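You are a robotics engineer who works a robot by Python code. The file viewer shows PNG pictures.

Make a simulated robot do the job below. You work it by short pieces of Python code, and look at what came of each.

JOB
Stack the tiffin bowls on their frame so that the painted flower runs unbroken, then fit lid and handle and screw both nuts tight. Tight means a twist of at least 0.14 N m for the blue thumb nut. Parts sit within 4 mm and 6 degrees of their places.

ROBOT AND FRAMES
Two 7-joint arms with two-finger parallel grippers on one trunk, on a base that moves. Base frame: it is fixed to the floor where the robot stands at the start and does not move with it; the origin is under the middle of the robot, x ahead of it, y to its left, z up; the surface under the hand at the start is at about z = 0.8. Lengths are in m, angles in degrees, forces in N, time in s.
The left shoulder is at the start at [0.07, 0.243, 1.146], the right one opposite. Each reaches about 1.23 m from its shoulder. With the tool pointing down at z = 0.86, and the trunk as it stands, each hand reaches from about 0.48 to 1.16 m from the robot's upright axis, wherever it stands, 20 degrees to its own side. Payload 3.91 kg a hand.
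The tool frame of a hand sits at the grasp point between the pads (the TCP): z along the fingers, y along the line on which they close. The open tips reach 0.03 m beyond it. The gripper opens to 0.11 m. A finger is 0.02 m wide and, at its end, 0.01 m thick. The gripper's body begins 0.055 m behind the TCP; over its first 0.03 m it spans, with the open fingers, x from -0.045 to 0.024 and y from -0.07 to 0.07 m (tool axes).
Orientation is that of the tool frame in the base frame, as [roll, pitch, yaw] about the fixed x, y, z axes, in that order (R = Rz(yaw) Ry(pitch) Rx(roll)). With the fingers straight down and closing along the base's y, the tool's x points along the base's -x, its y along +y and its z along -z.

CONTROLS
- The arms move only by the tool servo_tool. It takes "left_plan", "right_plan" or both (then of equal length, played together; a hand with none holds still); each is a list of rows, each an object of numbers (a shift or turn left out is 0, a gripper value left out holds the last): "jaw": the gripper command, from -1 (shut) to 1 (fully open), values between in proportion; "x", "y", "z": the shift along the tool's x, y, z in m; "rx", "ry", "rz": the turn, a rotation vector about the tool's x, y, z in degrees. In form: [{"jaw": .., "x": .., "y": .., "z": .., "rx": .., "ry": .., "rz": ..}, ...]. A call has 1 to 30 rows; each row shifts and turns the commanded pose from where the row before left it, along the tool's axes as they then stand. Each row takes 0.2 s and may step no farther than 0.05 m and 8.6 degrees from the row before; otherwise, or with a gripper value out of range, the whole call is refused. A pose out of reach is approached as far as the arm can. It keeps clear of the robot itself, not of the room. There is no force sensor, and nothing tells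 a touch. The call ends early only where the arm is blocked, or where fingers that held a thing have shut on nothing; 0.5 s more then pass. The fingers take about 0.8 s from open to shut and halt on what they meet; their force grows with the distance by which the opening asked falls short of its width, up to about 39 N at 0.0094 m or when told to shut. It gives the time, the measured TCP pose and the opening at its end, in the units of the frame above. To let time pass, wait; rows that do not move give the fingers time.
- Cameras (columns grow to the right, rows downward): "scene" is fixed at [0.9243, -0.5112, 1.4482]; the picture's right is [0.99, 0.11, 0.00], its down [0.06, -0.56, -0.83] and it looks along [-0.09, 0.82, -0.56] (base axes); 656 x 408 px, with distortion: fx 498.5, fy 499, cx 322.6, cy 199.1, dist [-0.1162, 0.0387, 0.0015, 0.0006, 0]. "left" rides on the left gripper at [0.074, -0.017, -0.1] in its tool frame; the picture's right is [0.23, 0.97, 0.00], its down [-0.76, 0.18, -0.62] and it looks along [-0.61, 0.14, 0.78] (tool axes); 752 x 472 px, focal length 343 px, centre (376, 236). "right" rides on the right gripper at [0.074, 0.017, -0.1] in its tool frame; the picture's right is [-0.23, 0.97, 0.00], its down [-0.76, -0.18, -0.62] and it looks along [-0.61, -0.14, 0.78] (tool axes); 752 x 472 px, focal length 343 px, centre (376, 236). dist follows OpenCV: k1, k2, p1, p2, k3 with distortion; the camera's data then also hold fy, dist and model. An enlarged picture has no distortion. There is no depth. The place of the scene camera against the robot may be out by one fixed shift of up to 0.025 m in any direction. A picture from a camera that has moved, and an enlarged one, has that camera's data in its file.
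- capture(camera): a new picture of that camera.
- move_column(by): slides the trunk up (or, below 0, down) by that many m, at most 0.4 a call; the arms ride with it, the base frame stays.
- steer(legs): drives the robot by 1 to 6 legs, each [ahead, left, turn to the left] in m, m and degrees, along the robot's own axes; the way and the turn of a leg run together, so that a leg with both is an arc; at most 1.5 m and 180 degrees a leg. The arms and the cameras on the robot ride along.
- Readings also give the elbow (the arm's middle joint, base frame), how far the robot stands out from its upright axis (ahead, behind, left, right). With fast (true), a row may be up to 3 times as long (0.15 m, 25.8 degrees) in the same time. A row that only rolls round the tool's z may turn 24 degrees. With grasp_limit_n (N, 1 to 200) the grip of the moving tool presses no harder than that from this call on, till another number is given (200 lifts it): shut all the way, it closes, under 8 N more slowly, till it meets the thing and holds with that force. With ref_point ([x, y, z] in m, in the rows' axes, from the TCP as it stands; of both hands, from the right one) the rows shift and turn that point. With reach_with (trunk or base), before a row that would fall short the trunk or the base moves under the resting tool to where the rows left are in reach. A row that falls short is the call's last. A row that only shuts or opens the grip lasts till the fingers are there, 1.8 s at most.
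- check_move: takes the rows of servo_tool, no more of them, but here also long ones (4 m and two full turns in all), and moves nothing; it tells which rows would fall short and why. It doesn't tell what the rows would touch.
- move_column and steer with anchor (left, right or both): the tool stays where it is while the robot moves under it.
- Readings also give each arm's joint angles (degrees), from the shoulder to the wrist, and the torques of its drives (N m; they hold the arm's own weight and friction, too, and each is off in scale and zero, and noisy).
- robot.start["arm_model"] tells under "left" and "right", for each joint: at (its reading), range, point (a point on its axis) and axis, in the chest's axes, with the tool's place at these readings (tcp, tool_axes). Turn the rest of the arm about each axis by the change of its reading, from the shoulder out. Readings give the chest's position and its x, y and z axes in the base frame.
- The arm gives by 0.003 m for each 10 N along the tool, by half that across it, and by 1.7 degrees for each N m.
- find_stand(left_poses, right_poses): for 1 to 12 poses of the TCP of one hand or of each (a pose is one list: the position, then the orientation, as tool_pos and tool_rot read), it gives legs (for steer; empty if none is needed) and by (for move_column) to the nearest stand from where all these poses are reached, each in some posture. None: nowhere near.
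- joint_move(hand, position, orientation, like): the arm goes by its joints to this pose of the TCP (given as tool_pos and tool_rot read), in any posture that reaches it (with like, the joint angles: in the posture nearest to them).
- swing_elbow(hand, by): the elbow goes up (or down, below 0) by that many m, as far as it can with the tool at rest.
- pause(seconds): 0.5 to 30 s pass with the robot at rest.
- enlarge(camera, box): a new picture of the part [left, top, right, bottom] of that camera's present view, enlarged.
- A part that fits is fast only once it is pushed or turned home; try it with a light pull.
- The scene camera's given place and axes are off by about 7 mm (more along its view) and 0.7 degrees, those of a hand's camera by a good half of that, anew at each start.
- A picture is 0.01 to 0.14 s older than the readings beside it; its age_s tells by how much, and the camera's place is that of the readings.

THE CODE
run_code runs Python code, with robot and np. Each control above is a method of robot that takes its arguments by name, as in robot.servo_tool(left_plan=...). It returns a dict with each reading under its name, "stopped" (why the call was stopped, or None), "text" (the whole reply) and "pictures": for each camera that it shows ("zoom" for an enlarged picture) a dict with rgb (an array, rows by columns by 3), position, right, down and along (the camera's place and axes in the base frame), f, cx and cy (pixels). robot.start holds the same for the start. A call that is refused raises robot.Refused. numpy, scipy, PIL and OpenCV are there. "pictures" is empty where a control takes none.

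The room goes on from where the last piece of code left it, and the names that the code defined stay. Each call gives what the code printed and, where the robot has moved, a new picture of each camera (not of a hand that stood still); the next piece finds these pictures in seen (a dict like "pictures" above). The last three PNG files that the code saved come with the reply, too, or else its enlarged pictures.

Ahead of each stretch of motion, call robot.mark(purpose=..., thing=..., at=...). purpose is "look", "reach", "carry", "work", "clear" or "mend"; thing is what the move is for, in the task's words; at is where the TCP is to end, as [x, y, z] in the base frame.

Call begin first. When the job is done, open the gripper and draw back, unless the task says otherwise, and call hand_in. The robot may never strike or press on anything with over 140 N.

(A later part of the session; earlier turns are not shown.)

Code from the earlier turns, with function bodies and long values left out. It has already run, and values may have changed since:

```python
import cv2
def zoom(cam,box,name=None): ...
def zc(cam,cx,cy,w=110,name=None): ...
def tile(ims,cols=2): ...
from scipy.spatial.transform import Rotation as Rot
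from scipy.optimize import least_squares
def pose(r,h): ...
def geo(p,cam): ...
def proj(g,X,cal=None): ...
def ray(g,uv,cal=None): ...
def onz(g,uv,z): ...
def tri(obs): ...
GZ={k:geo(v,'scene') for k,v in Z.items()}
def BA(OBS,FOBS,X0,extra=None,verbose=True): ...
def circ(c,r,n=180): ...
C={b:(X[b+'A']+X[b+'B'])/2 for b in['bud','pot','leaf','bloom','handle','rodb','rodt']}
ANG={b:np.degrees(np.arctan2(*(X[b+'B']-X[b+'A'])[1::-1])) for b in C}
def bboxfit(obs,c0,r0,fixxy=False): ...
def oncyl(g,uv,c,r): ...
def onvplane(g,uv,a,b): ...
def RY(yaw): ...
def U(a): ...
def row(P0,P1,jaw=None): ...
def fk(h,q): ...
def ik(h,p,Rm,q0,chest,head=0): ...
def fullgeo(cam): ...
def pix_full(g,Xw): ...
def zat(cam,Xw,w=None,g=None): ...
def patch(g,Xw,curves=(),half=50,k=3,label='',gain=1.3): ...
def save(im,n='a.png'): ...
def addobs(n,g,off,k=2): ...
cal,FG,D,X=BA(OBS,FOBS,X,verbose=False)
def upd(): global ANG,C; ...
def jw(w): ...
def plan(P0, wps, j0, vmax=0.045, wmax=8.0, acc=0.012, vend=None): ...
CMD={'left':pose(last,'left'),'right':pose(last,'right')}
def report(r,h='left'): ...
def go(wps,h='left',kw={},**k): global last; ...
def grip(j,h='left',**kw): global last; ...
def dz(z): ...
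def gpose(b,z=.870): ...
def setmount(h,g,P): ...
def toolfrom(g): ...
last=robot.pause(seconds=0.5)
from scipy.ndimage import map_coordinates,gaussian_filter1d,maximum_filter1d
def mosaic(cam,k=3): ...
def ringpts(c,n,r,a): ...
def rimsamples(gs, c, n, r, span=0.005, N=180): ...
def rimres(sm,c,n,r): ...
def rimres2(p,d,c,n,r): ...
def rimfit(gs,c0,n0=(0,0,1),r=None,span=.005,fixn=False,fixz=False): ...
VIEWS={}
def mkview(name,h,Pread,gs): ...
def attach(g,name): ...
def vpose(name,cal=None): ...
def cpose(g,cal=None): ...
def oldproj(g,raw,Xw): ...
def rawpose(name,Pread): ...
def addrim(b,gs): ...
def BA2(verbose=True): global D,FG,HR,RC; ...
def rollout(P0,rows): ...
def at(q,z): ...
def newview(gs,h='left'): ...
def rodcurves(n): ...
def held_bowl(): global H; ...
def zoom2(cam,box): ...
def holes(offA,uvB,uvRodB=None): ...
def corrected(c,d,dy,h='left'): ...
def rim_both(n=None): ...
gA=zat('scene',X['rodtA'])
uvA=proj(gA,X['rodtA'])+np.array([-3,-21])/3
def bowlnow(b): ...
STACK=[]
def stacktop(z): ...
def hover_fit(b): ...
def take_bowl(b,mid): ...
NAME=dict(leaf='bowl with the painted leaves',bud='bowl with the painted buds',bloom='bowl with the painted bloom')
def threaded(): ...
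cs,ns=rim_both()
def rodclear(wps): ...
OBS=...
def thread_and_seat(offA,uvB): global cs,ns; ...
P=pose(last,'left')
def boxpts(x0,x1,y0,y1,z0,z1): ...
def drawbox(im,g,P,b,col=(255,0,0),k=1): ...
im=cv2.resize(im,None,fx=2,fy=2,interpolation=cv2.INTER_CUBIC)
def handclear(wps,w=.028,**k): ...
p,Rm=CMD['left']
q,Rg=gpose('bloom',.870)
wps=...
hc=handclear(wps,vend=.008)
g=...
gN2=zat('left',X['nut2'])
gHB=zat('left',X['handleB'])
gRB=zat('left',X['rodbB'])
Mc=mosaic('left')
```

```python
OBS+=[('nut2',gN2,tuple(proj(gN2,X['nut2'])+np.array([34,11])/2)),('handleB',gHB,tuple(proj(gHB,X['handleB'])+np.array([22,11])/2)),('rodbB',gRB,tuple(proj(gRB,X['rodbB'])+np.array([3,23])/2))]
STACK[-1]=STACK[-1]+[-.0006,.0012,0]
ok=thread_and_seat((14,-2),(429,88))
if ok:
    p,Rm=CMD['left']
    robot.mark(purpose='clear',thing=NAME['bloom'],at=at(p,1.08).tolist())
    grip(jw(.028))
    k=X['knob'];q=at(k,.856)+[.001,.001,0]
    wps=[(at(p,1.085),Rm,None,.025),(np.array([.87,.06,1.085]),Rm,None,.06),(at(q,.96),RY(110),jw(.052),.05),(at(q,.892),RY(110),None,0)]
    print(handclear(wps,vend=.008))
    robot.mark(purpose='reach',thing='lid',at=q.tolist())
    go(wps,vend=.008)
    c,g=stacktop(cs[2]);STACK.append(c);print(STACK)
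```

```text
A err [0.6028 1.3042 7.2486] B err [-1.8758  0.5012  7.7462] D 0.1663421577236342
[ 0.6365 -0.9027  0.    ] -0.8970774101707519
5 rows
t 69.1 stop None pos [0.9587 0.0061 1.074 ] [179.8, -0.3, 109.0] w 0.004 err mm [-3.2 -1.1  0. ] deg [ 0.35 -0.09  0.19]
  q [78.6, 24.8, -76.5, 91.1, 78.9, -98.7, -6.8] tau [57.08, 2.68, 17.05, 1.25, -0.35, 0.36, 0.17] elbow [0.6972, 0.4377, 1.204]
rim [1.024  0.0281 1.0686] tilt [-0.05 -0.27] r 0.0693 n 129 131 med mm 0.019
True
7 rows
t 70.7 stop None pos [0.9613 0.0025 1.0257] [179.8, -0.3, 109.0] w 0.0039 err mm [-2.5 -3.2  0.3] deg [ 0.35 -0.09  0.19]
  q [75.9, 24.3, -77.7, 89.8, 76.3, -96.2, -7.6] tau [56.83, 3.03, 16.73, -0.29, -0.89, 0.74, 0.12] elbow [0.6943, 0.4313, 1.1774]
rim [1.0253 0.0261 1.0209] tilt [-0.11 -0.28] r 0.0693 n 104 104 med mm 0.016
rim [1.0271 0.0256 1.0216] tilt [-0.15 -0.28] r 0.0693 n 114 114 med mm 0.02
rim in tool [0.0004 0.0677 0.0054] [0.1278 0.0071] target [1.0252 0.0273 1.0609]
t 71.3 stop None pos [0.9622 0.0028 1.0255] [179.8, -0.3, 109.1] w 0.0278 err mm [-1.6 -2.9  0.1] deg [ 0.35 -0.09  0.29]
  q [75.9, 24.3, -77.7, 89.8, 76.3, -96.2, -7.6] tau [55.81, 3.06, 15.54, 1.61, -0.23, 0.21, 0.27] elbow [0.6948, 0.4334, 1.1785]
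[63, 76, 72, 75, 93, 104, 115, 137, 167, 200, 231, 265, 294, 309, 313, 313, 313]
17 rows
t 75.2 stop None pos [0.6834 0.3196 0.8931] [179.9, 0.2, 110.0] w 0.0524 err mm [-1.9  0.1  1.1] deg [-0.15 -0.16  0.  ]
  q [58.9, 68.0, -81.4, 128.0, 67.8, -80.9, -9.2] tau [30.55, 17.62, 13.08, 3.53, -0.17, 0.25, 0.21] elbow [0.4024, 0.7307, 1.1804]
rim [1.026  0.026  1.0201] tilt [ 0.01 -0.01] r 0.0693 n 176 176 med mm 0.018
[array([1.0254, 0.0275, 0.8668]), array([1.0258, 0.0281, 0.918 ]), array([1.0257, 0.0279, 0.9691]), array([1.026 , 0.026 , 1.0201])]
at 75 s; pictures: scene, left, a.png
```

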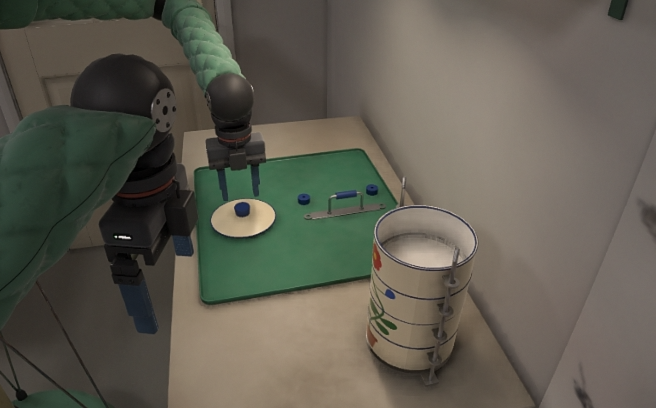

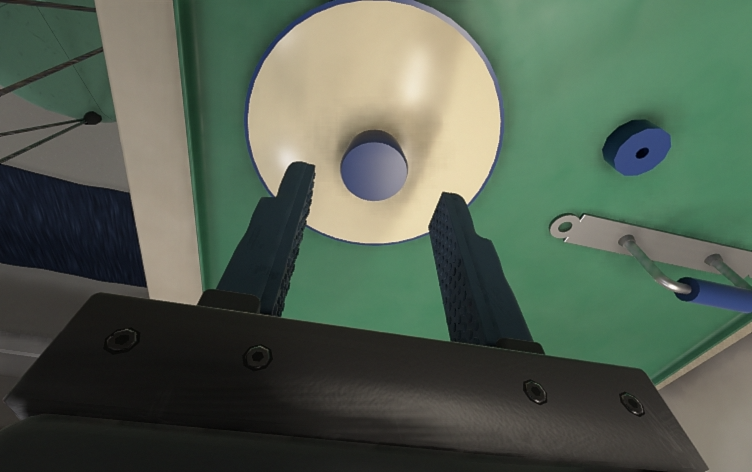

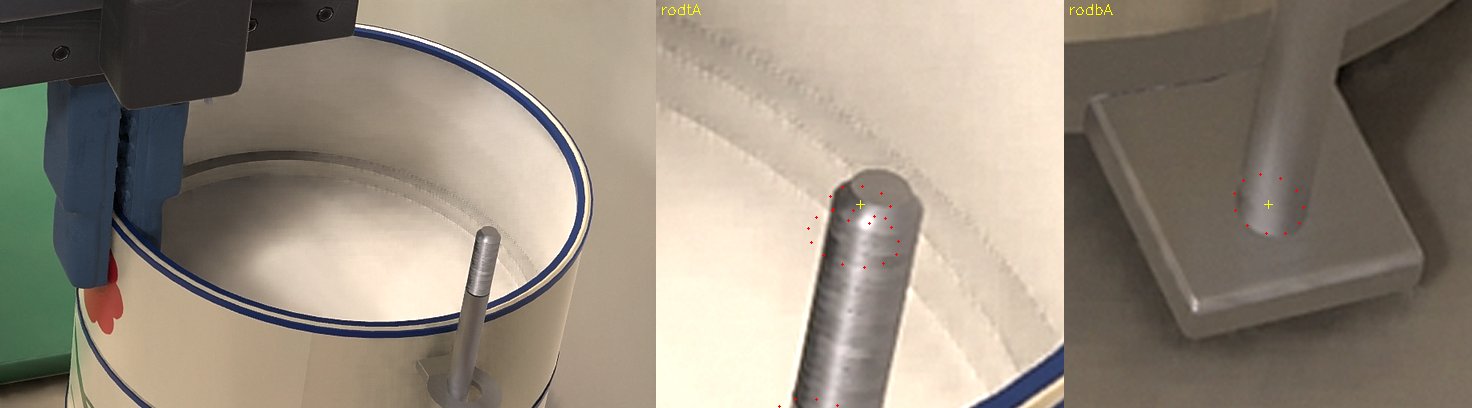

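```python
OBS[:]=[o for o in OBS if not(o[0] in('rodtA','rodtB'))]
OBS+=[('rodtA',gA,tuple(uvA)),('rodtB',GZ['tops'],(222,52.5))]
gK=zat('left',X['knob'],w=150);gN1b=zat('left',X['nut1']);gHAb=zat('left',X['handleA']);gl=fullgeo('left');vd=newview([gK,gN1b,gHAb,gl])
BA2();upd()
ims=[patch(g,X[n],[circ(X[n],r,24)],half=90,k=2,label=n) for g,n,r in[(gN1b,'nut1',.0033),(gHAb,'handleA',.0045)]]
GS={}
for n,r in[('rodtA',.002),('rodtB',.002),('rodbA',.003),('handleA',.0045),('handleB',.0045),('nut2',.0033)]:
    GS[n]=zat('scene',X[n]);ims.append(patch(GS[n],X[n],[circ(X[n],r,12)],half=45,k=4,label=n,gain=1.6))
save(tile(ims,4))
im=gK['rgb'].copy()
for q in proj(gK,circ(X['knob'],.0162,40)): cv2.circle(im,(int(round(q[0])),int(round(q[1]))),1,(255,0,0),-1)
g=zat('scene',X['knob']);print(proj(gK,X['knob']));gsl=g
save(tile([im,g['rgb']]),'b.png')
```

```text
cost 105.74067393399879 542 [0.0097 0.0009 0.0286] 0.16624858838995296 0.06928717782875161 0.011054741244405324 [0.0001 0.0002 0.0019 0.0002 0.0001 0.0001]
scene [ 0.0146  0.0082 -0.0029 -0.0029  0.007   0.007 ] [0.001  0.0016 0.0016 0.0003 0.0009 0.0006]
left [-0.0001 -0.0045 -0.0009 -0.0009 -0.0002  0.0004] [0.0002 0.0012 0.0015 0.0009 0.001  0.001 ]
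right [ 0.0022 -0.0002  0.0022 -0.0061 -0.0044 -0.0036] [0.0004 0.0012 0.0015 0.0029 0.0022 0.0023]
L1 [ 0.     -0.0004 -0.0001 -0.0001  0.0011  0.0009] [0.0003 0.0004 0.0003 0.0008 0.001  0.0009]
L13 [ 0.0006  0.0005  0.0001 -0.0003 -0.0005 -0.0004] [0.0003 0.0003 0.0003 0.0011 0.0011 0.0011]
L17 [-0.0001 -0.0006 -0.0008 -0.0004  0.0002 -0.0011] [0.0004 0.0004 0.0003 0.001  0.0012 0.0012]
L2 [-0.001   0.     -0.      0.0001 -0.0004  0.0007] [0.0004 0.0004 0.0003 0.0011 0.0011 0.0009]
L3 [-0.0004  0.0006 -0.0003  0.0014  0.0001 -0.0007] [0.0003 0.0004 0.0003 0.0016 0.0013 0.0013]
L4 [ 0.0003 -0.0004  0.0005 -0.0005 -0.0006  0.0008] [0.0003 0.0003 0.0003 0.0011 0.0012 0.0014]
R1 [ 0.0002  0.0002  0.0003 -0.0003 -0.0002 -0.0003] [0.0005 0.0005 0.0005 0.0016 0.0016 0.0015]
bloomA [0.8685 0.2364 0.8518] [0.0003 0.0004 0.0019]
bloomB [1.0335 0.2573 0.8518] [0.0004 0.0005 0.0019]
budA [0.5686 0.4341 0.8518] [0.0004 0.0005 0.0019]
budB [0.72   0.5027 0.8518] [0.0004 0.0004 0.0019]
flower [0.9557 0.1767 0.8365] [0.0006 0.0013 0.0023]
handleA [0.8221 0.3397 0.8078] [0.0003 0.0003 0.0019]
handleB [0.9789 0.3947 0.8078] [0.0004 0.0004 0.0019]
knob [0.6838 0.3178 0.84  ] [0.0006 0.0005 0.002 ]
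leafA [0.6743 0.1349 0.8518] [0.0003 0.0005 0.0019]
leafB [0.8193 0.2161 0.8518] [0.0003 0.0004 0.0019]
nut1 [0.805  0.3974 0.8178] [0.0003 0.0003 0.0019]
nut2 [0.9562 0.4502 0.8178] [0.0004 0.0004 0.0019]
pot2A [0.769  0.4648 0.8518] [0.0004 0.0004 0.0019]
pot2B [0.932  0.4972 0.8518] [0.0004 0.0004 0.0019]
potA [0.767  0.5237 0.8518] [0.0004 0.0004 0.0019]
potB [0.9301 0.556  0.8518] [0.0004 0.0005 0.0019]
rodbA [ 1.0532 -0.0509  0.8082] [0.0007 0.0006 0.002 ]
rodbB [0.9973 0.1056 0.8082] [0.0005 0.0005 0.002 ]
rodtA [ 1.0531 -0.0509  1.0625] [0.0007 0.0006 0.002 ]
rodtB [0.9972 0.1056 1.0624] [0.0005 0.0005 0.002 ]
[('budA', None, np.float64(-1.5)), ('handleB', None, np.float64(1.7)), ('knob', None, np.float64(-2.4)), ('rodbA', None, np.float64(-1.7)), ('potA', 'L1', np.float64(-1.7)), ('leafA', 'L1', np.float64(2.9)), ('knob', 'L13', np.float64(1.8)), ('rodtA', None, np.float64(1.9)), ('rodtB', None, np.float64(-2.1))] [ 0.1 -0.4  0.   0.1 -0.2 -0.1  0.  -1.3 -0.3  0.1  0.5 -0.1 -0.4 -1.3  0.3  1.4  0.2  0.3 -0.4  0.2  1.8 -1.  -0.3 -1.   0.5 -0.1  0.3 -0.1  0.4 -0.6]
[371.223  239.3661]
at 75 s; pictures: a.png, b.png
```

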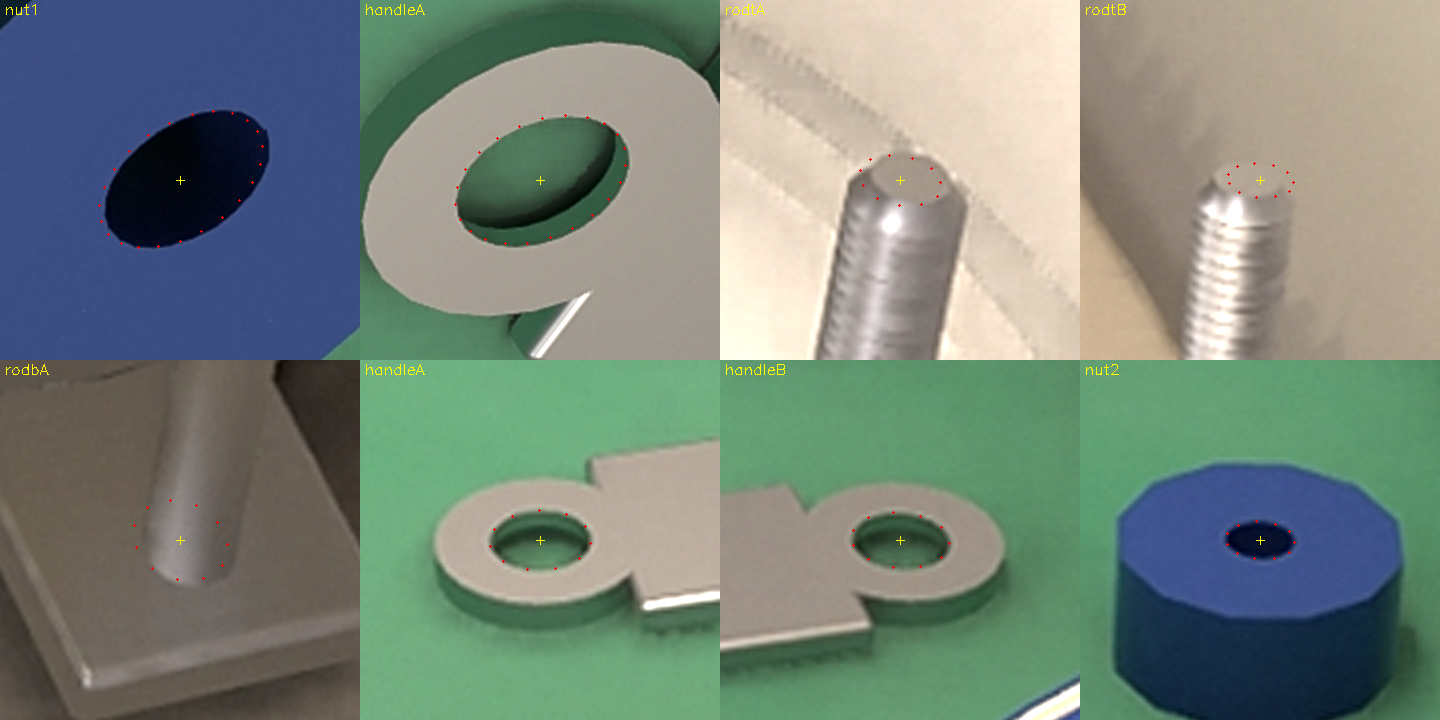

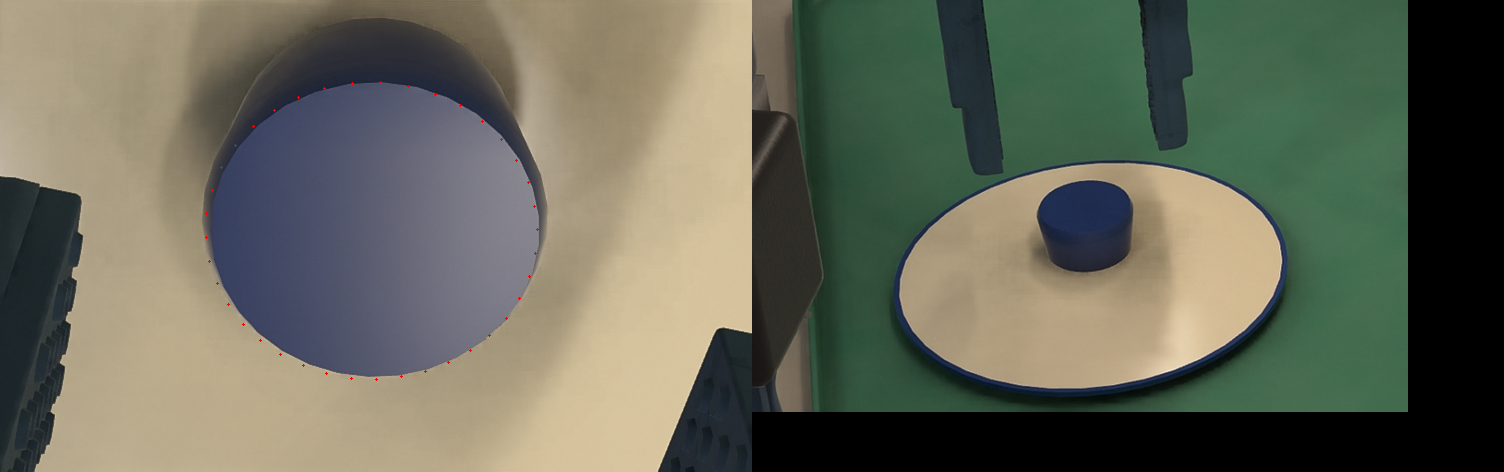

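```python
ZT=1.06245
for n,off in[('rodtA',(10,-1)),('rodtB',(-13,-1))]:
    X[n]=onz(GS[n],proj(GS[n],X[n])+np.array(off)/4,ZT)
upd();print(X['rodtA'],X['rodtB'],C['rodt'],ANG['rodt'],np.linalg.norm(X['rodtA']-X['rodtB']))
def edgesamples(gs,c,n,r,span,feat,N=120,thr=.12):
    out=[];rs=r+np.arange(-span-.001,span+.001,.00005)
    for a in np.linspace(0,2*np.pi,N,endpoint=False):
        e=ringpts(c,n,1,np.array([a]))[0]-c;Xs=c+np.outer(rs,e)
        for g in gs:
            uv=proj(g,Xs);Hh,W=g['rgb'].shape[:2]
            if uv.min()<1 or uv[:,0].max()>W-2 or uv[:,1].max()>Hh-2: continue
            if 'fl' not in g: g['fl']=g['rgb'].astype(np.float32)
            col=np.stack([map_coordinates(g['fl'][...,i],[uv[:,1],uv[:,0]],order=1) for i in range(3)],1)
            i=feat(col)
            if i is not None: out.append((g,uv[i],0,a))
            break
    return out
def cream2blue(col):
    gr=-gaussian_filter1d(col[:,0],3,order=1);i=18+np.argmax(gr[18:-18]);a=col[i-16];b=col[i+16]
    return i if a[0]>a[2]+10 and a[0]>b[0]+35 and b[2]>b[0]+4 else None
def circfit(gs,c0,r0,feat,span=.004,free='z',n0=(0,0,1)):
    c=np.array(c0,float);n=np.array(n0,float);r=r0
    for sp in(span,.001):
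        sm=edgesamples(gs,c,n,r,sp,feat);pd=[ray(g,uv) for g,uv,_,_ in sm];p=np.array([a for a,_ in pd]);d=np.array([b for _,b in pd])
        def res(x): return np.concatenate([rimres2(p,d,x[:3],np.array([x[3],x[4],1]),x[5])/.0001,x[3:5]*20,[(x[5]-r0)*(1e7 if free=='z' else 1)]])
        o=least_squares(res,[*c,n[0]/n[2],n[1]/n[2],r],loss='soft_l1',x_scale=.01);o=least_squares(res,o.x,loss='cauchy',x_scale=.01)
        c=o.x[:3];n=np.array([*o.x[3:5],1]);r=o.x[5]
    print('circle',c,'tilt',np.degrees(n[:2]).round(2),'r',round(r,5),'n',len(sm),'med mm',round(np.median(abs(o.fun[:len(sm)]))*.1,3));return c,n/np.linalg.norm(n),r
Md=[attach(g,vd) for g in mosaic('left')]
cLid,_,RL=circfit([gsl],at(X['knob'],.814),.068,cream2blue)
for r_ in(.0678,.0682):
    circfit([gsl],at(X['knob'],.814),r_,cream2blue);circfit(Md,at(X['knob'],.814),r_,cream2blue)
```

```text
[ 1.0537 -0.0508  1.0624] [0.9965 0.1056 1.0624] [1.0251 0.0274 1.0624] 110.08507740148002 0.16653491258928949
circle [0.6846 0.3171 0.8125] tilt [ 0.   -0.02] r 0.068 n 120 med mm 0.038
circle [0.6853 0.3147 0.8143] tilt [ 0.   -0.02] r 0.0678 n 120 med mm 0.038
circle [0.6837 0.3184 0.8128] tilt [-0.06  0.02] r 0.0678 n 92 med mm 0.045
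circle [0.6838 0.3196 0.8106] tilt [ 0.   -0.02] r 0.0682 n 120 med mm 0.038
circle [0.684  0.318  0.8117] tilt [-0.06  0.02] r 0.0682 n 92 med mm 0.045
at 75 s; pictures: 532_zoom.png, 533_zoom.png, 534_zoom.png
```

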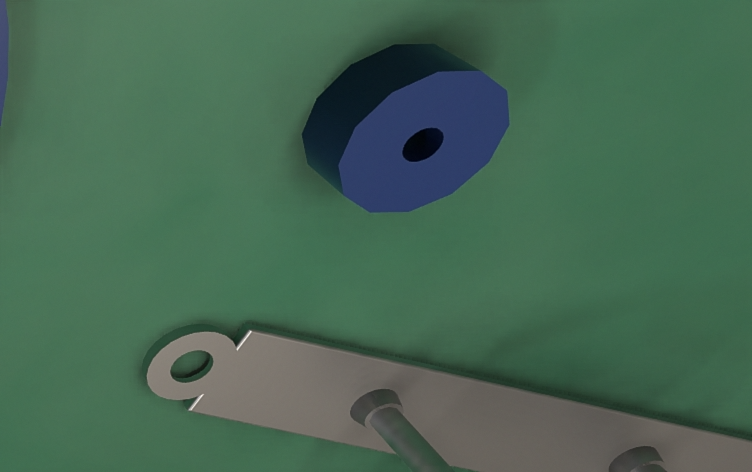

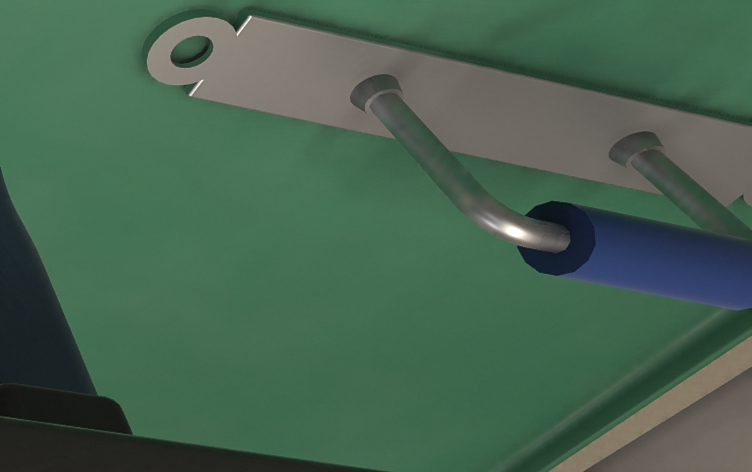

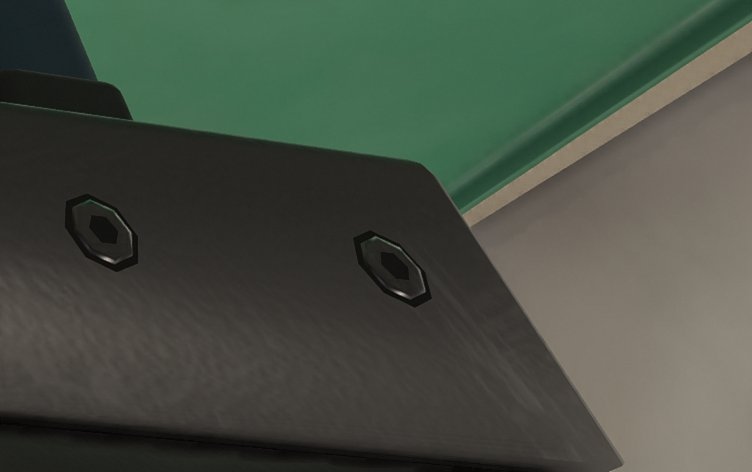

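```python
RL=.06808
pt=VIEWS[vd][0]+[.0002,0,0];off=CMD['left'][0]-pt;print(off)
q=np.array([.6842,.318,.8555])+off;Rg=CMD['left'][1]
robot.mark(purpose='reach',thing='lid',at=q.tolist())
go([(q,Rg,None,0)],acc=.008,vend=.004);grip(-1,grasp_limit_n=25)
if .026<last['left_width']<.038:
    pf=STACK[-1]+[.0012,.002,0]
    robot.mark(purpose='carry',thing='lid',at=at(pf,1.066).tolist())
    go([(at(q,.95),Rg,None,.05),(np.array([.89,.09,1.132]),Rg,None,.06),(at(pf,1.132),Rg,None,.025),(at(pf,1.079),Rg,None,0)],vend=.006)
    def held_lid():
        gl=fullgeo('left');M=mosaic('left');v=newview([gl]+M);P=VIEWS[v];c0=P[0]-dz(.0436)
        cl,nl,_=circfit(M,c0,RL,cream2blue);g=zat('scene',c0,w=135);cs,ns,_=circfit([g],cl,RL,cream2blue,n0=nl/nl[2],span=.003)
        print('in tool',P[1].T@(cl-P[0]),'target',STACK[-1]);save(np.clip(g['rgb']*1.4,0,255).astype(np.uint8));return cs,ns
    cs,ns=held_lid()
```

```text
[ 0.0014 -0.0003 -0.0009]
5 rows
t 77.2 stop None pos [0.6838 0.3172 0.8552] [179.9, 0.2, 110.0] w 0.0524 err mm [-1.8 -0.5  0.6] deg [-0.15 -0.16  0.  ]
  q [56.2, 66.7, -82.5, 125.9, 64.7, -78.6, -9.1] tau [30.47, 18.42, 12.05, 4.25, -0.24, 0.21, 0.21] elbow [0.4097, 0.7254, 1.1606]
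t 78.7 stop None pos [0.6838 0.317  0.8556] [180.0, -0.1, 109.9] w 0.0327 err mm [-1.8 -0.7  1. ] deg [ 0.09  0.03 -0.1 ]
  q [56.3, 66.5, -82.5, 125.9, 64.6, -78.9, -9.0] tau [29.08, 17.88, 11.88, 4.74, -0.28, 0.59, 0.26] elbow [0.41, 0.7242, 1.1598]
19 rows
t 83.4 stop None pos [1.0263 0.027  1.0777] [180.0, -0.2, 110.0] w 0.0327 err mm [-0.9 -1.  -1.3] deg [0.19 0.07 0.  ]
  q [80.2, 22.9, -76.6, 80.9, 78.8, -97.6, -13.9] tau [58.79, 1.96, 16.38, 1.43, -0.15, 0.2, 0.17] elbow [0.7062, 0.4212, 1.2168]
circle [1.0257 0.0288 1.0344] tilt [-0.09 -0.1 ] r 0.06808 n 89 med mm 0.038
circle [1.0264 0.0279 1.0348] tilt [-0.14 -0.15] r 0.06808 n 105 med mm 0.036
in tool [ 0.0013 -0.0001  0.0431] target [1.026  0.026  1.0201]
at 83 s; pictures: scene, left, a.png
```

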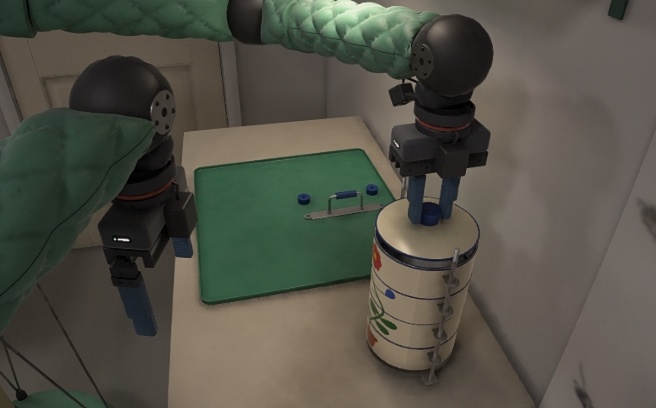

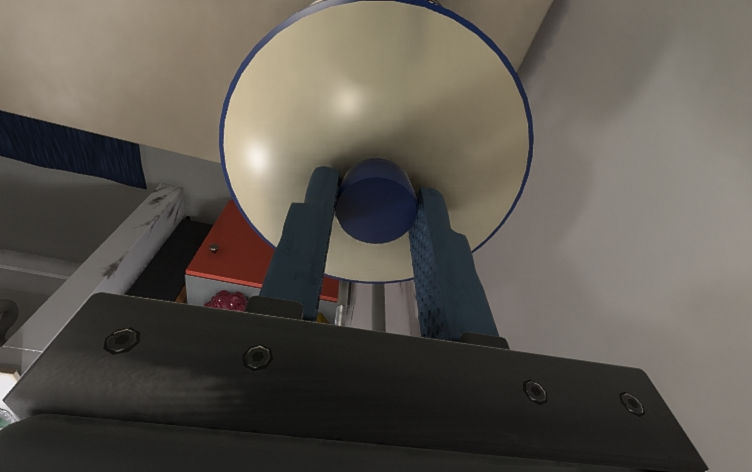

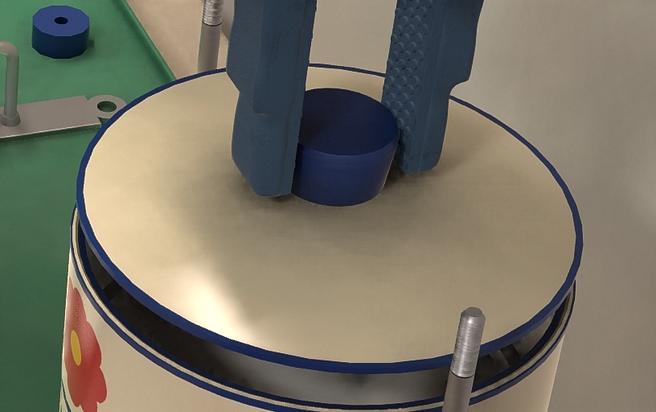

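```python
p,Rm=CMD['left'];p=p+[-.0004,-.0019,0]
go([(p-dz(.004),Rm,None,.002),(p-dz(.0142),Rm,None,0)],acc=.002)
cs,ns=held_lid()
```

```text
5 rows
t 84.6 stop None pos [1.0246 0.0251 1.0657] [-179.9, -0.2, 109.9] w 0.0327 err mm [-2.2 -1.   0.9] deg [ 0.15  0.16 -0.1 ]
  q [79.4, 22.7, -76.8, 80.6, 78.3, -97.0, -14.0] tau [57.35, 1.47, 15.02, 0.89, -0.18, 0.25, 0.14] elbow [0.7055, 0.4189, 1.2109]
circle [1.025  0.0264 1.022 ] tilt [ 0.07 -0.02] r 0.06808 n 89 med mm 0.038
circle [1.0264 0.0264 1.0221] tilt [-0.03 -0.04] r 0.06808 n 105 med mm 0.041
in tool [ 0.0013 -0.0001  0.0431] target [1.026  0.026  1.0201]
at 85 s; pictures: scene, left, a.png
```

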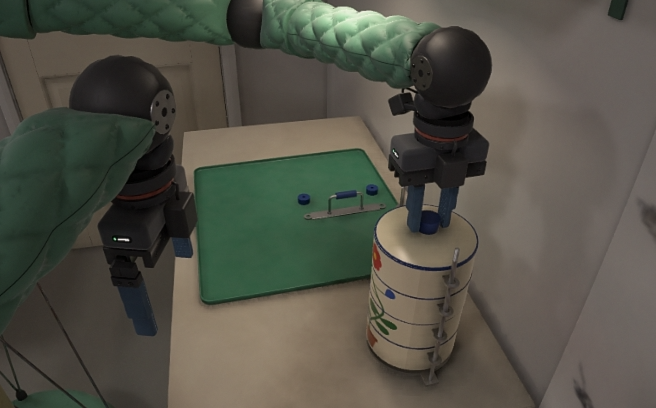

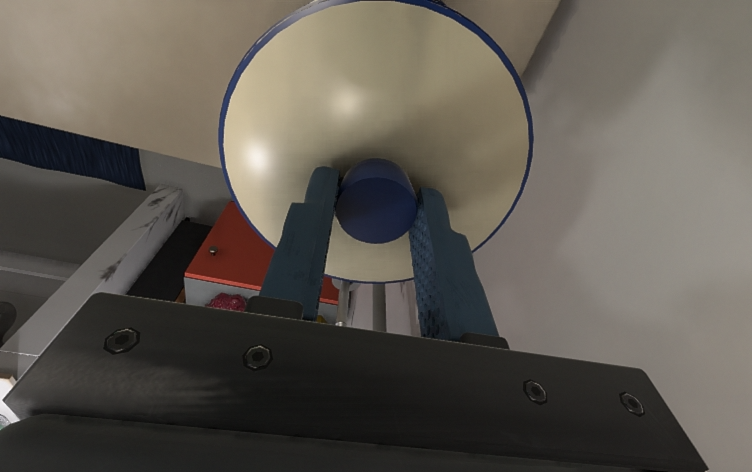

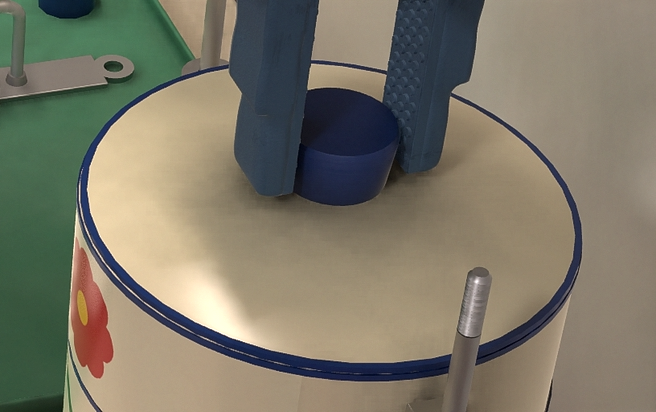

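```python
p,Rm=CMD['left']
robot.mark(purpose='clear',thing='lid',at=at(p,1.125).tolist())
grip(jw(.046))
YH=ANG['handle']+180;q=at(C['handle'],.868)+[.0015,.0015,0];Rg=RY(YH)
wps=[(at(p,1.125),Rm,None,.025),(np.array([.955,.17,1.125]),RY(145),None,.06),(at(q,.97),Rg,jw(.04),.04),(at(q,.905),Rg,None,0)]
hc=handclear(wps,w=.046,vend=.008);print(hc)
robot.mark(purpose='reach',thing='handle',at=q.tolist())
if min(hc)>15: go(wps,vend=.008)
g=zat('scene',cs,w=135);LID,_,_=circfit([g],cs,RL,cream2blue,span=.002)
def landmarks(lst,half=90,k=2,w=None):
    global LM
    gl=fullgeo('left');LM={n:zat('left',X[n],g=gl,w=w) for n,_ in lst};v=newview([gl]+list(LM.values()));LM['v']=v;LM['gl']=gl
    return [patch(LM[n],X[n],[circ(X[n],r,24)],half=half,k=k,label=n) for n,r in lst]
def scenemarks(lst):
    o=[]
    for n,r in lst:
        GS[n]=zat('scene',X[n]);o.append(patch(GS[n],X[n],[circ(X[n],r,12)],half=45,k=4,label='S '+n,gain=1.6))
    return o
save(tile(landmarks([('nut2',.0033),('handleB',.0045)])+scenemarks([('rodtA',.002),('rodtB',.002),('handleA',.0045),('handleB',.0045),('nut1',.0033),('nut2',.0033)]),4))
```

```text
t 85.4 stop None pos [1.0258 0.0251 1.0648] [-179.9, -0.2, 109.8] w 0.0454 err mm [-1. -1.  0.] deg [ 0.15  0.16 -0.2 ]
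  q [79.4, 22.6, -76.9, 80.6, 78.3, -97.0, -14.1] tau [58.93, 3.15, 15.69, 1.29, -0.12, 0.2, 0.22] elbow [0.704, 0.4143, 1.2111]
[67, 68, 65, 40, 30, 37, 58, 73, 94, 110, 128, 154, 186, 203, 216, 218, 218, 218]
18 rows
t 90.1 stop None pos [0.8994 0.3694 0.9054] [-179.9, 0.4, -160.7] w 0.0398 err mm [-2.6  0.7  0.4] deg [ 0.04 -0.41 -0.02]
  q [61.5, 56.3, -72.7, 99.8, 73.1, -85.4, 61.1] tau [42.13, 15.18, 15.76, 2.32, -0.24, 0.18, 0.17] elbow [0.4904, 0.6744, 1.1514]
circle [1.0264 0.0264 1.0221] tilt [ 0.01 -0.02] r 0.06808 n 118 med mm 0.042
at 90 s; pictures: scene, left, a.png
```

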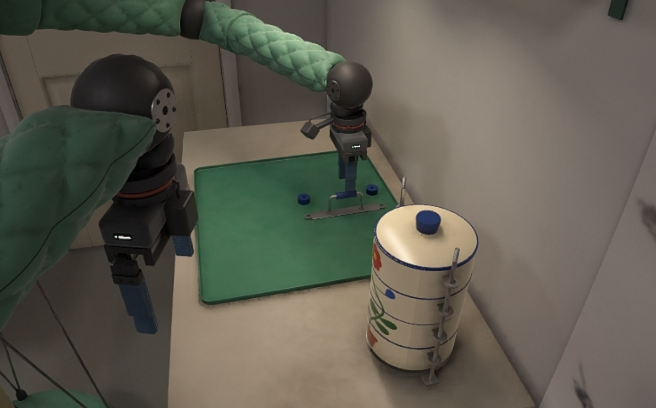

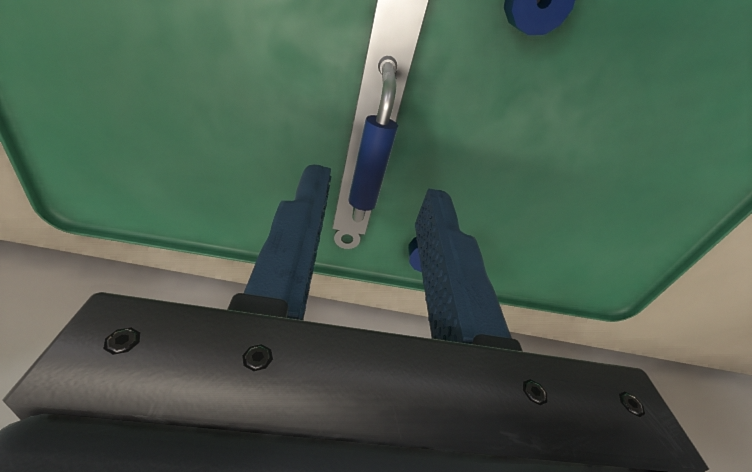

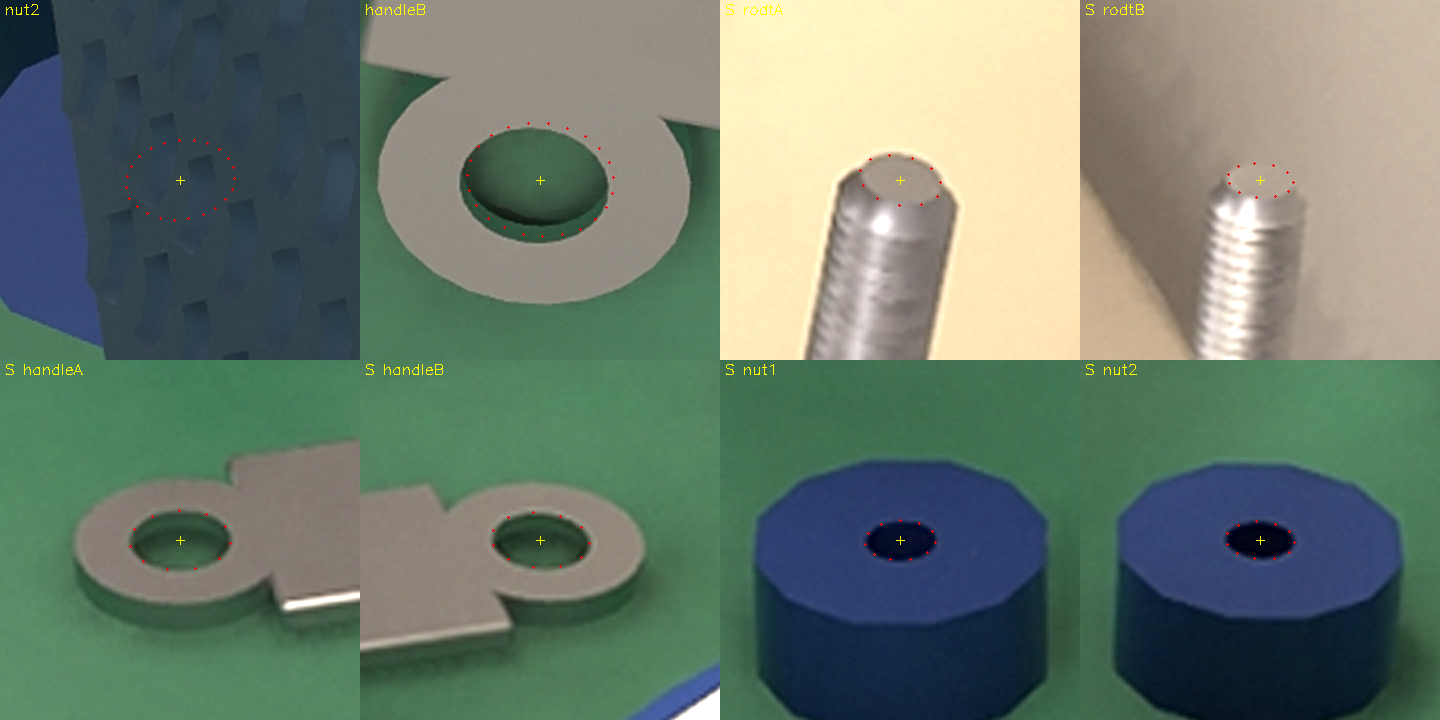

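```python
Ph=VIEWS[LM['v']];off=CMD['left'][0]-Ph[0];print(off,Rot.from_matrix(Ph[1]).as_euler('xyz',degrees=True))
q=at(C['handle'],.868)+off;Rg=CMD['left'][1]
go([(q,Rg,None,0)],acc=.008,vend=.004)
ims=landmarks([('handleB',.0045)]);LMo=dict(LM);gPo=attach(zoom2('left',[290,0,500,132]),LM['v'])
grip(-1,grasp_limit_n=35)
ims+=landmarks([('handleB',.0045)])+scenemarks([('handleA',.0045),('handleB',.0045)]);LMc=dict(LM);gPc=attach(zoom2('left',[290,0,500,132]),LM['v'])
for v in(LMo['v'],LMc['v']): print(VIEWS[v][0],Rot.from_matrix(VIEWS[v][1]).as_euler('xyz',degrees=True))
save(tile(ims,4));save(tile([gPo['rgb'],gPc['rgb']]),'b.png')
gHs=zat('scene',C['handle']+dz(.03));save(gHs['rgb'],'c.png')
```

```text
[ 0.0015 -0.0009 -0.0006] [-179.9341    0.2748 -160.725 ]
5 rows
t 91.6 stop None pos [0.9001 0.365  0.868 ] [-179.9, 0.3, -160.7] w 0.0398 err mm [-1.9 -1.3  0.6] deg [ 0.   -0.32 -0.02]
  q [59.3, 55.1, -73.3, 98.2, 71.2, -83.1, 60.9] tau [42.06, 16.43, 15.68, 3.22, -0.23, 0.38, 0.24] elbow [0.4959, 0.6675, 1.1329]
t 92.8 stop None pos [0.9005 0.3658 0.8674] [179.8, 0.1, -160.8] w 0.0139 err mm [-1.5 -0.5 -0. ] deg [ 0.22 -0.03 -0.12]
  q [59.3, 55.1, -73.3, 98.0, 71.3, -83.3, 60.7] tau [42.65, 16.1, 15.53, 2.7, -0.14, 0.23, 0.17] elbow [0.4971, 0.6664, 1.1319]
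[0.9014 0.3655 0.8679] [-179.8879    0.2378 -160.765 ]
[0.9009 0.3663 0.8671] [ 179.8611    0.0449 -160.8075]
at 93 s; pictures: scene, left, a.png, b.png, c.png
```

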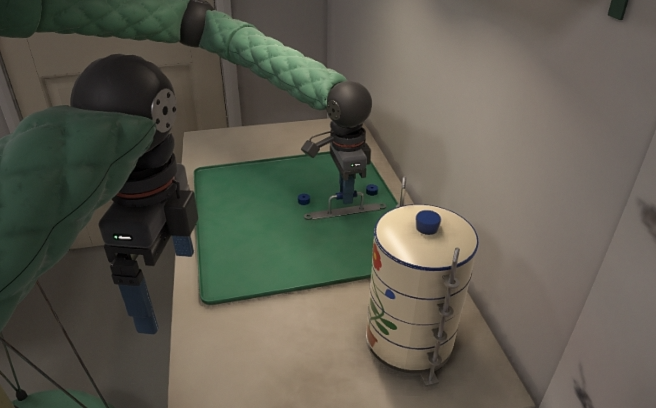

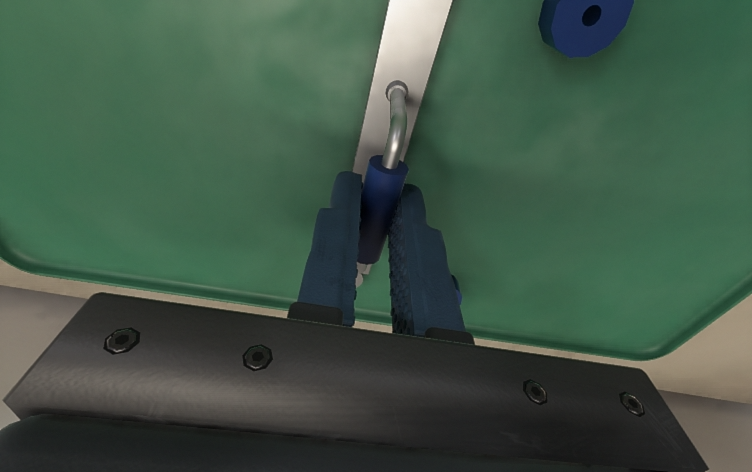

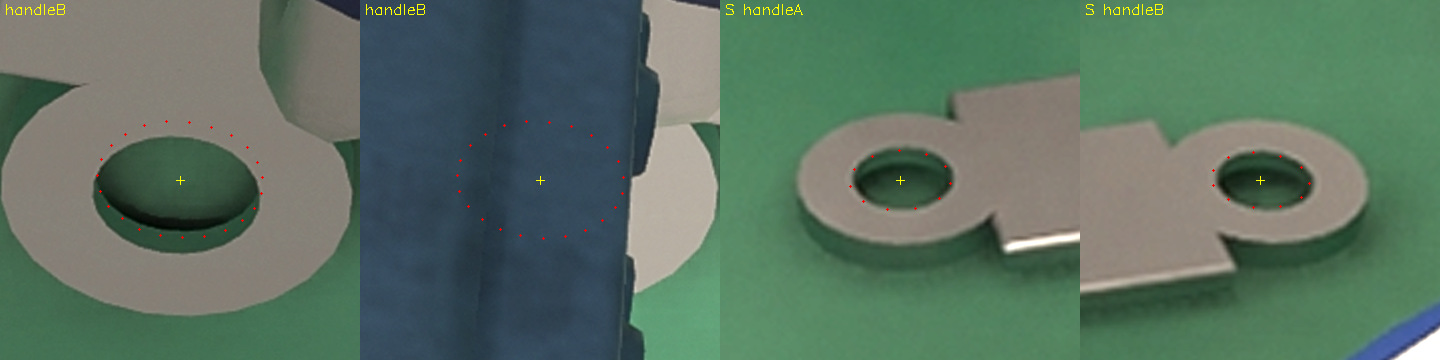

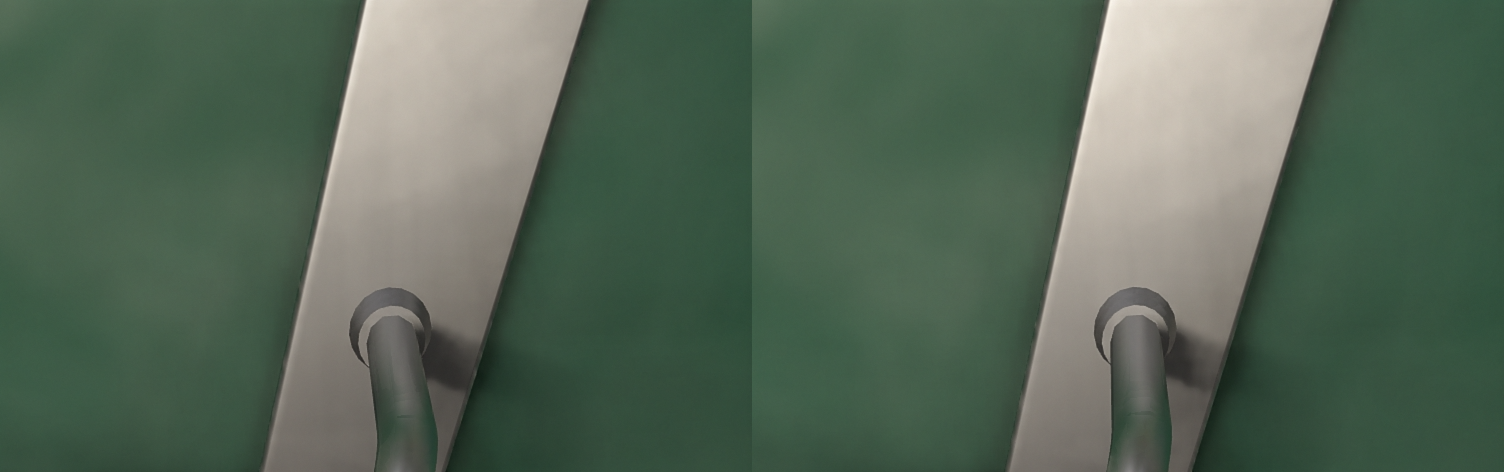

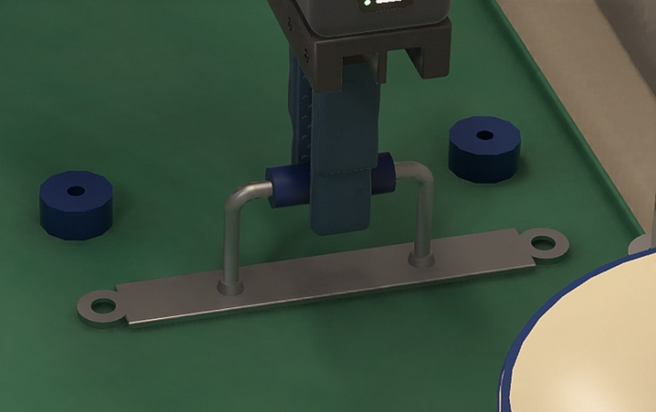

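```python
Pg=(np.array([.9008,.3666,.8673]),VIEWS[LMc['v']][1])
HT={n:Pg[1].T@(X[n]-Pg[0]) for n in('handleA','handleB')};print(HT)
YF=ANG['rodt'];q,Rg=CMD['left'];pf=C['rodt']+[.0012,.0003,0];Rf=RY(YF+.05)
wps=[(at(q,.97),Rg,None,.05),(np.array([.955,.21,1.143]),RY(145),None,.05),(at(pf,1.143),Rf,None,.012),(at(pf,1.1315),Rf,None,0)]
rows,_=plan(CMD['left'],wps,-1,vend=.005)
def strapclear(p,Rm):
    pts=p+np.outer(np.linspace(-.093,.093,40),Rm[:,0])-dz(.063+.002)
    return round(1000*min(max(np.linalg.norm((pts-X[n])[:,:2],axis=1).min()-.014,pts[0,2]-ZT) for n in('rodtA','rodtB')))
print([strapclear(*P) for P in rollout(CMD['left'],rows)])
robot.mark(purpose='carry',thing='handle',at=at(pf,1.113).tolist())
go(wps,vend=.005)
def truepose():
    gl=fullgeo('left');M=mosaic('left');v=newview([gl]+M);P=VIEWS[v]
    cl,nl,_=circfit(M,LID,RL,cream2blue);dR=Rot.from_rotvec(np.cross(nl,[0,0,1])).as_matrix()
    Pt=(LID+dR@(P[0]-cl),dR@P[1]);VIEWS[v]=Pt;print('true',Pt[0],Rot.from_matrix(Pt[1]).as_euler('xyz',degrees=True),'true-cmd',(Pt[0]-CMD['left'][0])*1000);return Pt,v
def held_handle():
    global HH
    Pt,v=truepose();HH={};ims=[]
    for n,rn in(('handleB','rodtA'),('handleA','rodtB')):
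        h=Pt[0]+Pt[1]@HT[n];g=zat('scene',h);HH[rn]=(h,g);print(rn,(h-X[rn])*1000)
        ims.append(patch(g,h,[circ(h,.0045,24),circ(X[rn],.002,10)],half=78,k=3,label=rn,gain=1.4))
    gP=zoom2('left',[290,0,500,132]);save(np.hstack(ims+[gP['rgb'][:468]]));return Pt
Pt=held_handle()
```

```text
{'handleA': array([0.0833, 0.0003, 0.0595]), 'handleB': array([-0.083 ,  0.0007,  0.0596])}
[263, 263, 262, 250, 235, 207, 175, 142, 109, 78, 49, 18, 16, 16, 16, 16, 16, 15, 9, 4]
20 rows
t 98.0 stop None pos [1.0254 0.0267 1.1323] [179.8, -0.4, 110.5] w 0.0139 err mm [-0.9 -1.   0.8] deg [ 0.44 -0.05  0.36]
  q [83.0, 22.6, -75.1, 81.0, 80.9, -100.9, -12.9] tau [59.25, 2.44, 16.4, 0.3, -0.13, 0.18, 0.17] elbow [0.7115, 0.4161, 1.2422]
circle [1.0254 0.0272 1.0223] tilt [-0.04  0.03] r 0.06808 n 79 med mm 0.04
true [1.0265 0.0265 1.1321] [179.8866  -0.4779 110.4692] true-cmd [ 0.2167 -1.2494  0.5837]
rodtA [2.3976 0.2533 9.3415]
rodtB [ 1.1045 -0.5391 10.8526]
at 98 s; pictures: scene, left, a.png
```

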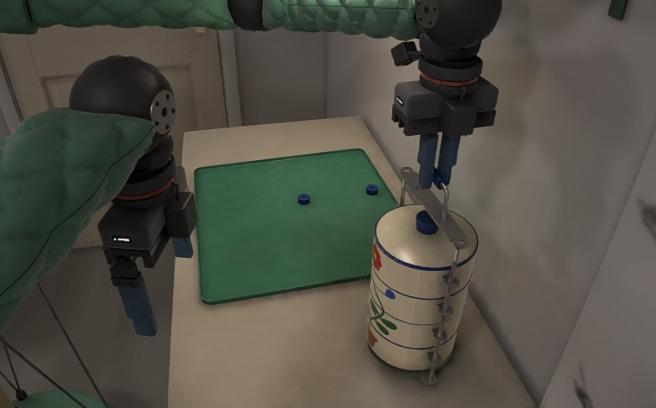

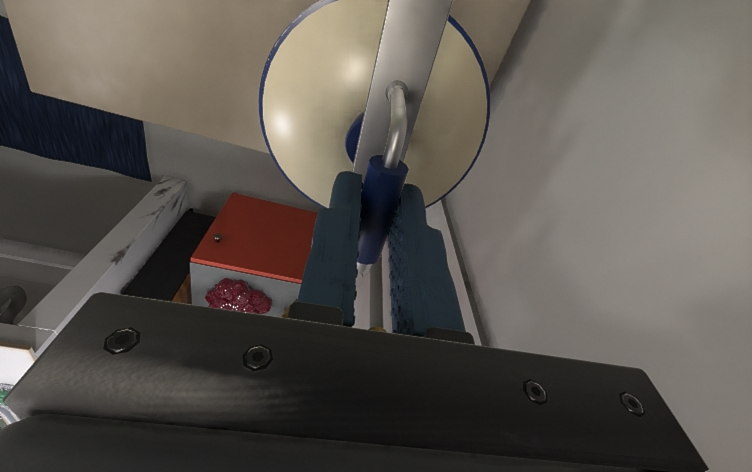

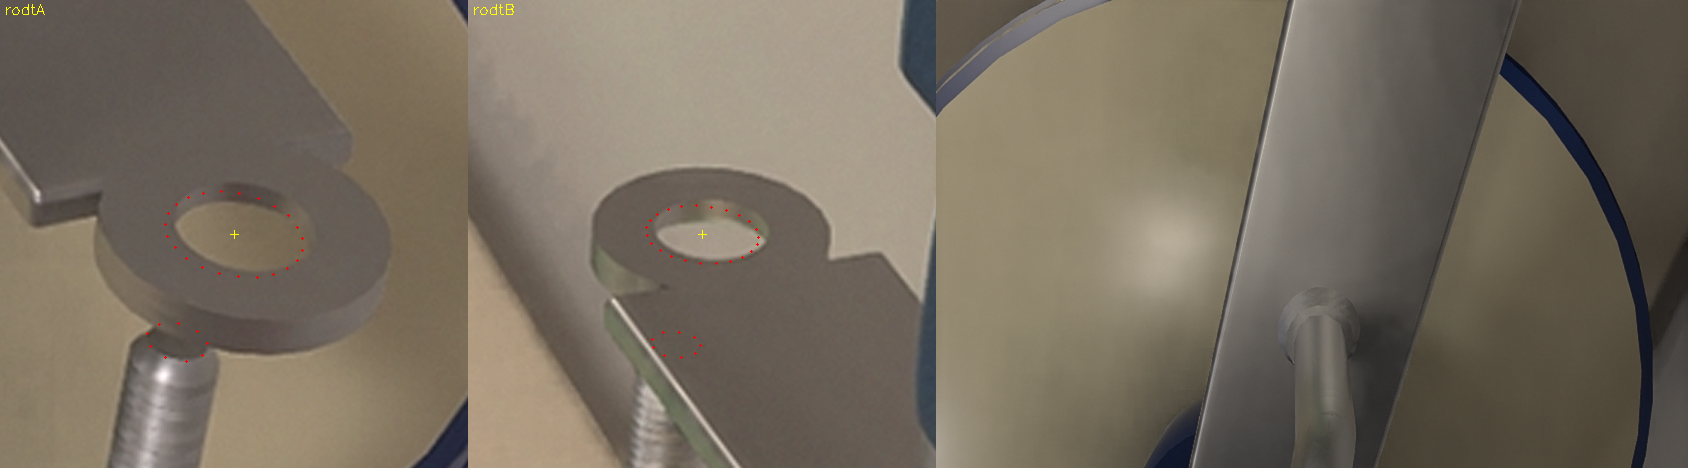

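```python
def handle_corr(offA,offB):
    hs=[]
    for rn,off in(('rodtA',offA),('rodtB',offB)):
        h,g=HH[rn];p_,d_=ray(g,proj(g,h)+np.array(off)/3);hs.append(p_+d_*((h-p_)@d_));print(rn,(hs[-1]-X[rn])*1000)
    a,b=hs;c=(a+b)/2;d=C['rodt']-c;d[2]=0
    e=(b-a)/np.linalg.norm(b-a);dR=Rot.from_rotvec(np.cross(e,U(YF))).as_matrix()
    return c+dR@(CMD['left'][0]-c)+d,dR@CMD['left'][1],c
p,Rm,c=handle_corr((10,-8),(9,-4))
go([(p-dz(.003),Rm,None,.001),(p-dz(.0075),Rm,None,0)],acc=.002)
Pt=held_handle()
```

```text
rodtA [3.0084 0.5164 9.8653]
rodtB [ 1.7983 -0.405  11.1885]
4 rows
t 99.1 stop None pos [1.0224 0.0271 1.1233] [-180.0, 0.0, 110.0] w 0.0139 err mm [-1.3 -1.  -0.7] deg [0.43 0.16 0.37]
  q [82.3, 22.9, -75.1, 81.5, 80.7, -100.2, -13.2] tau [59.49, 1.67, 16.1, 0.2, -0.24, 0.3, 0.11] elbow [0.7089, 0.4225, 1.2362]
circle [1.0259 0.0271 1.0208] tilt [0.02 0.04] r 0.06808 n 80 med mm 0.046
true [1.0233 0.0264 1.1241] [-179.9736   -0.0418  109.9645] true-cmd [-0.3668 -1.6929  0.0635]
rodtA [-1.4053 -0.5331  1.9421]
rodtB [-1.3275 -0.8101  2.1887]
at 99 s; pictures: scene, left, a.png
```

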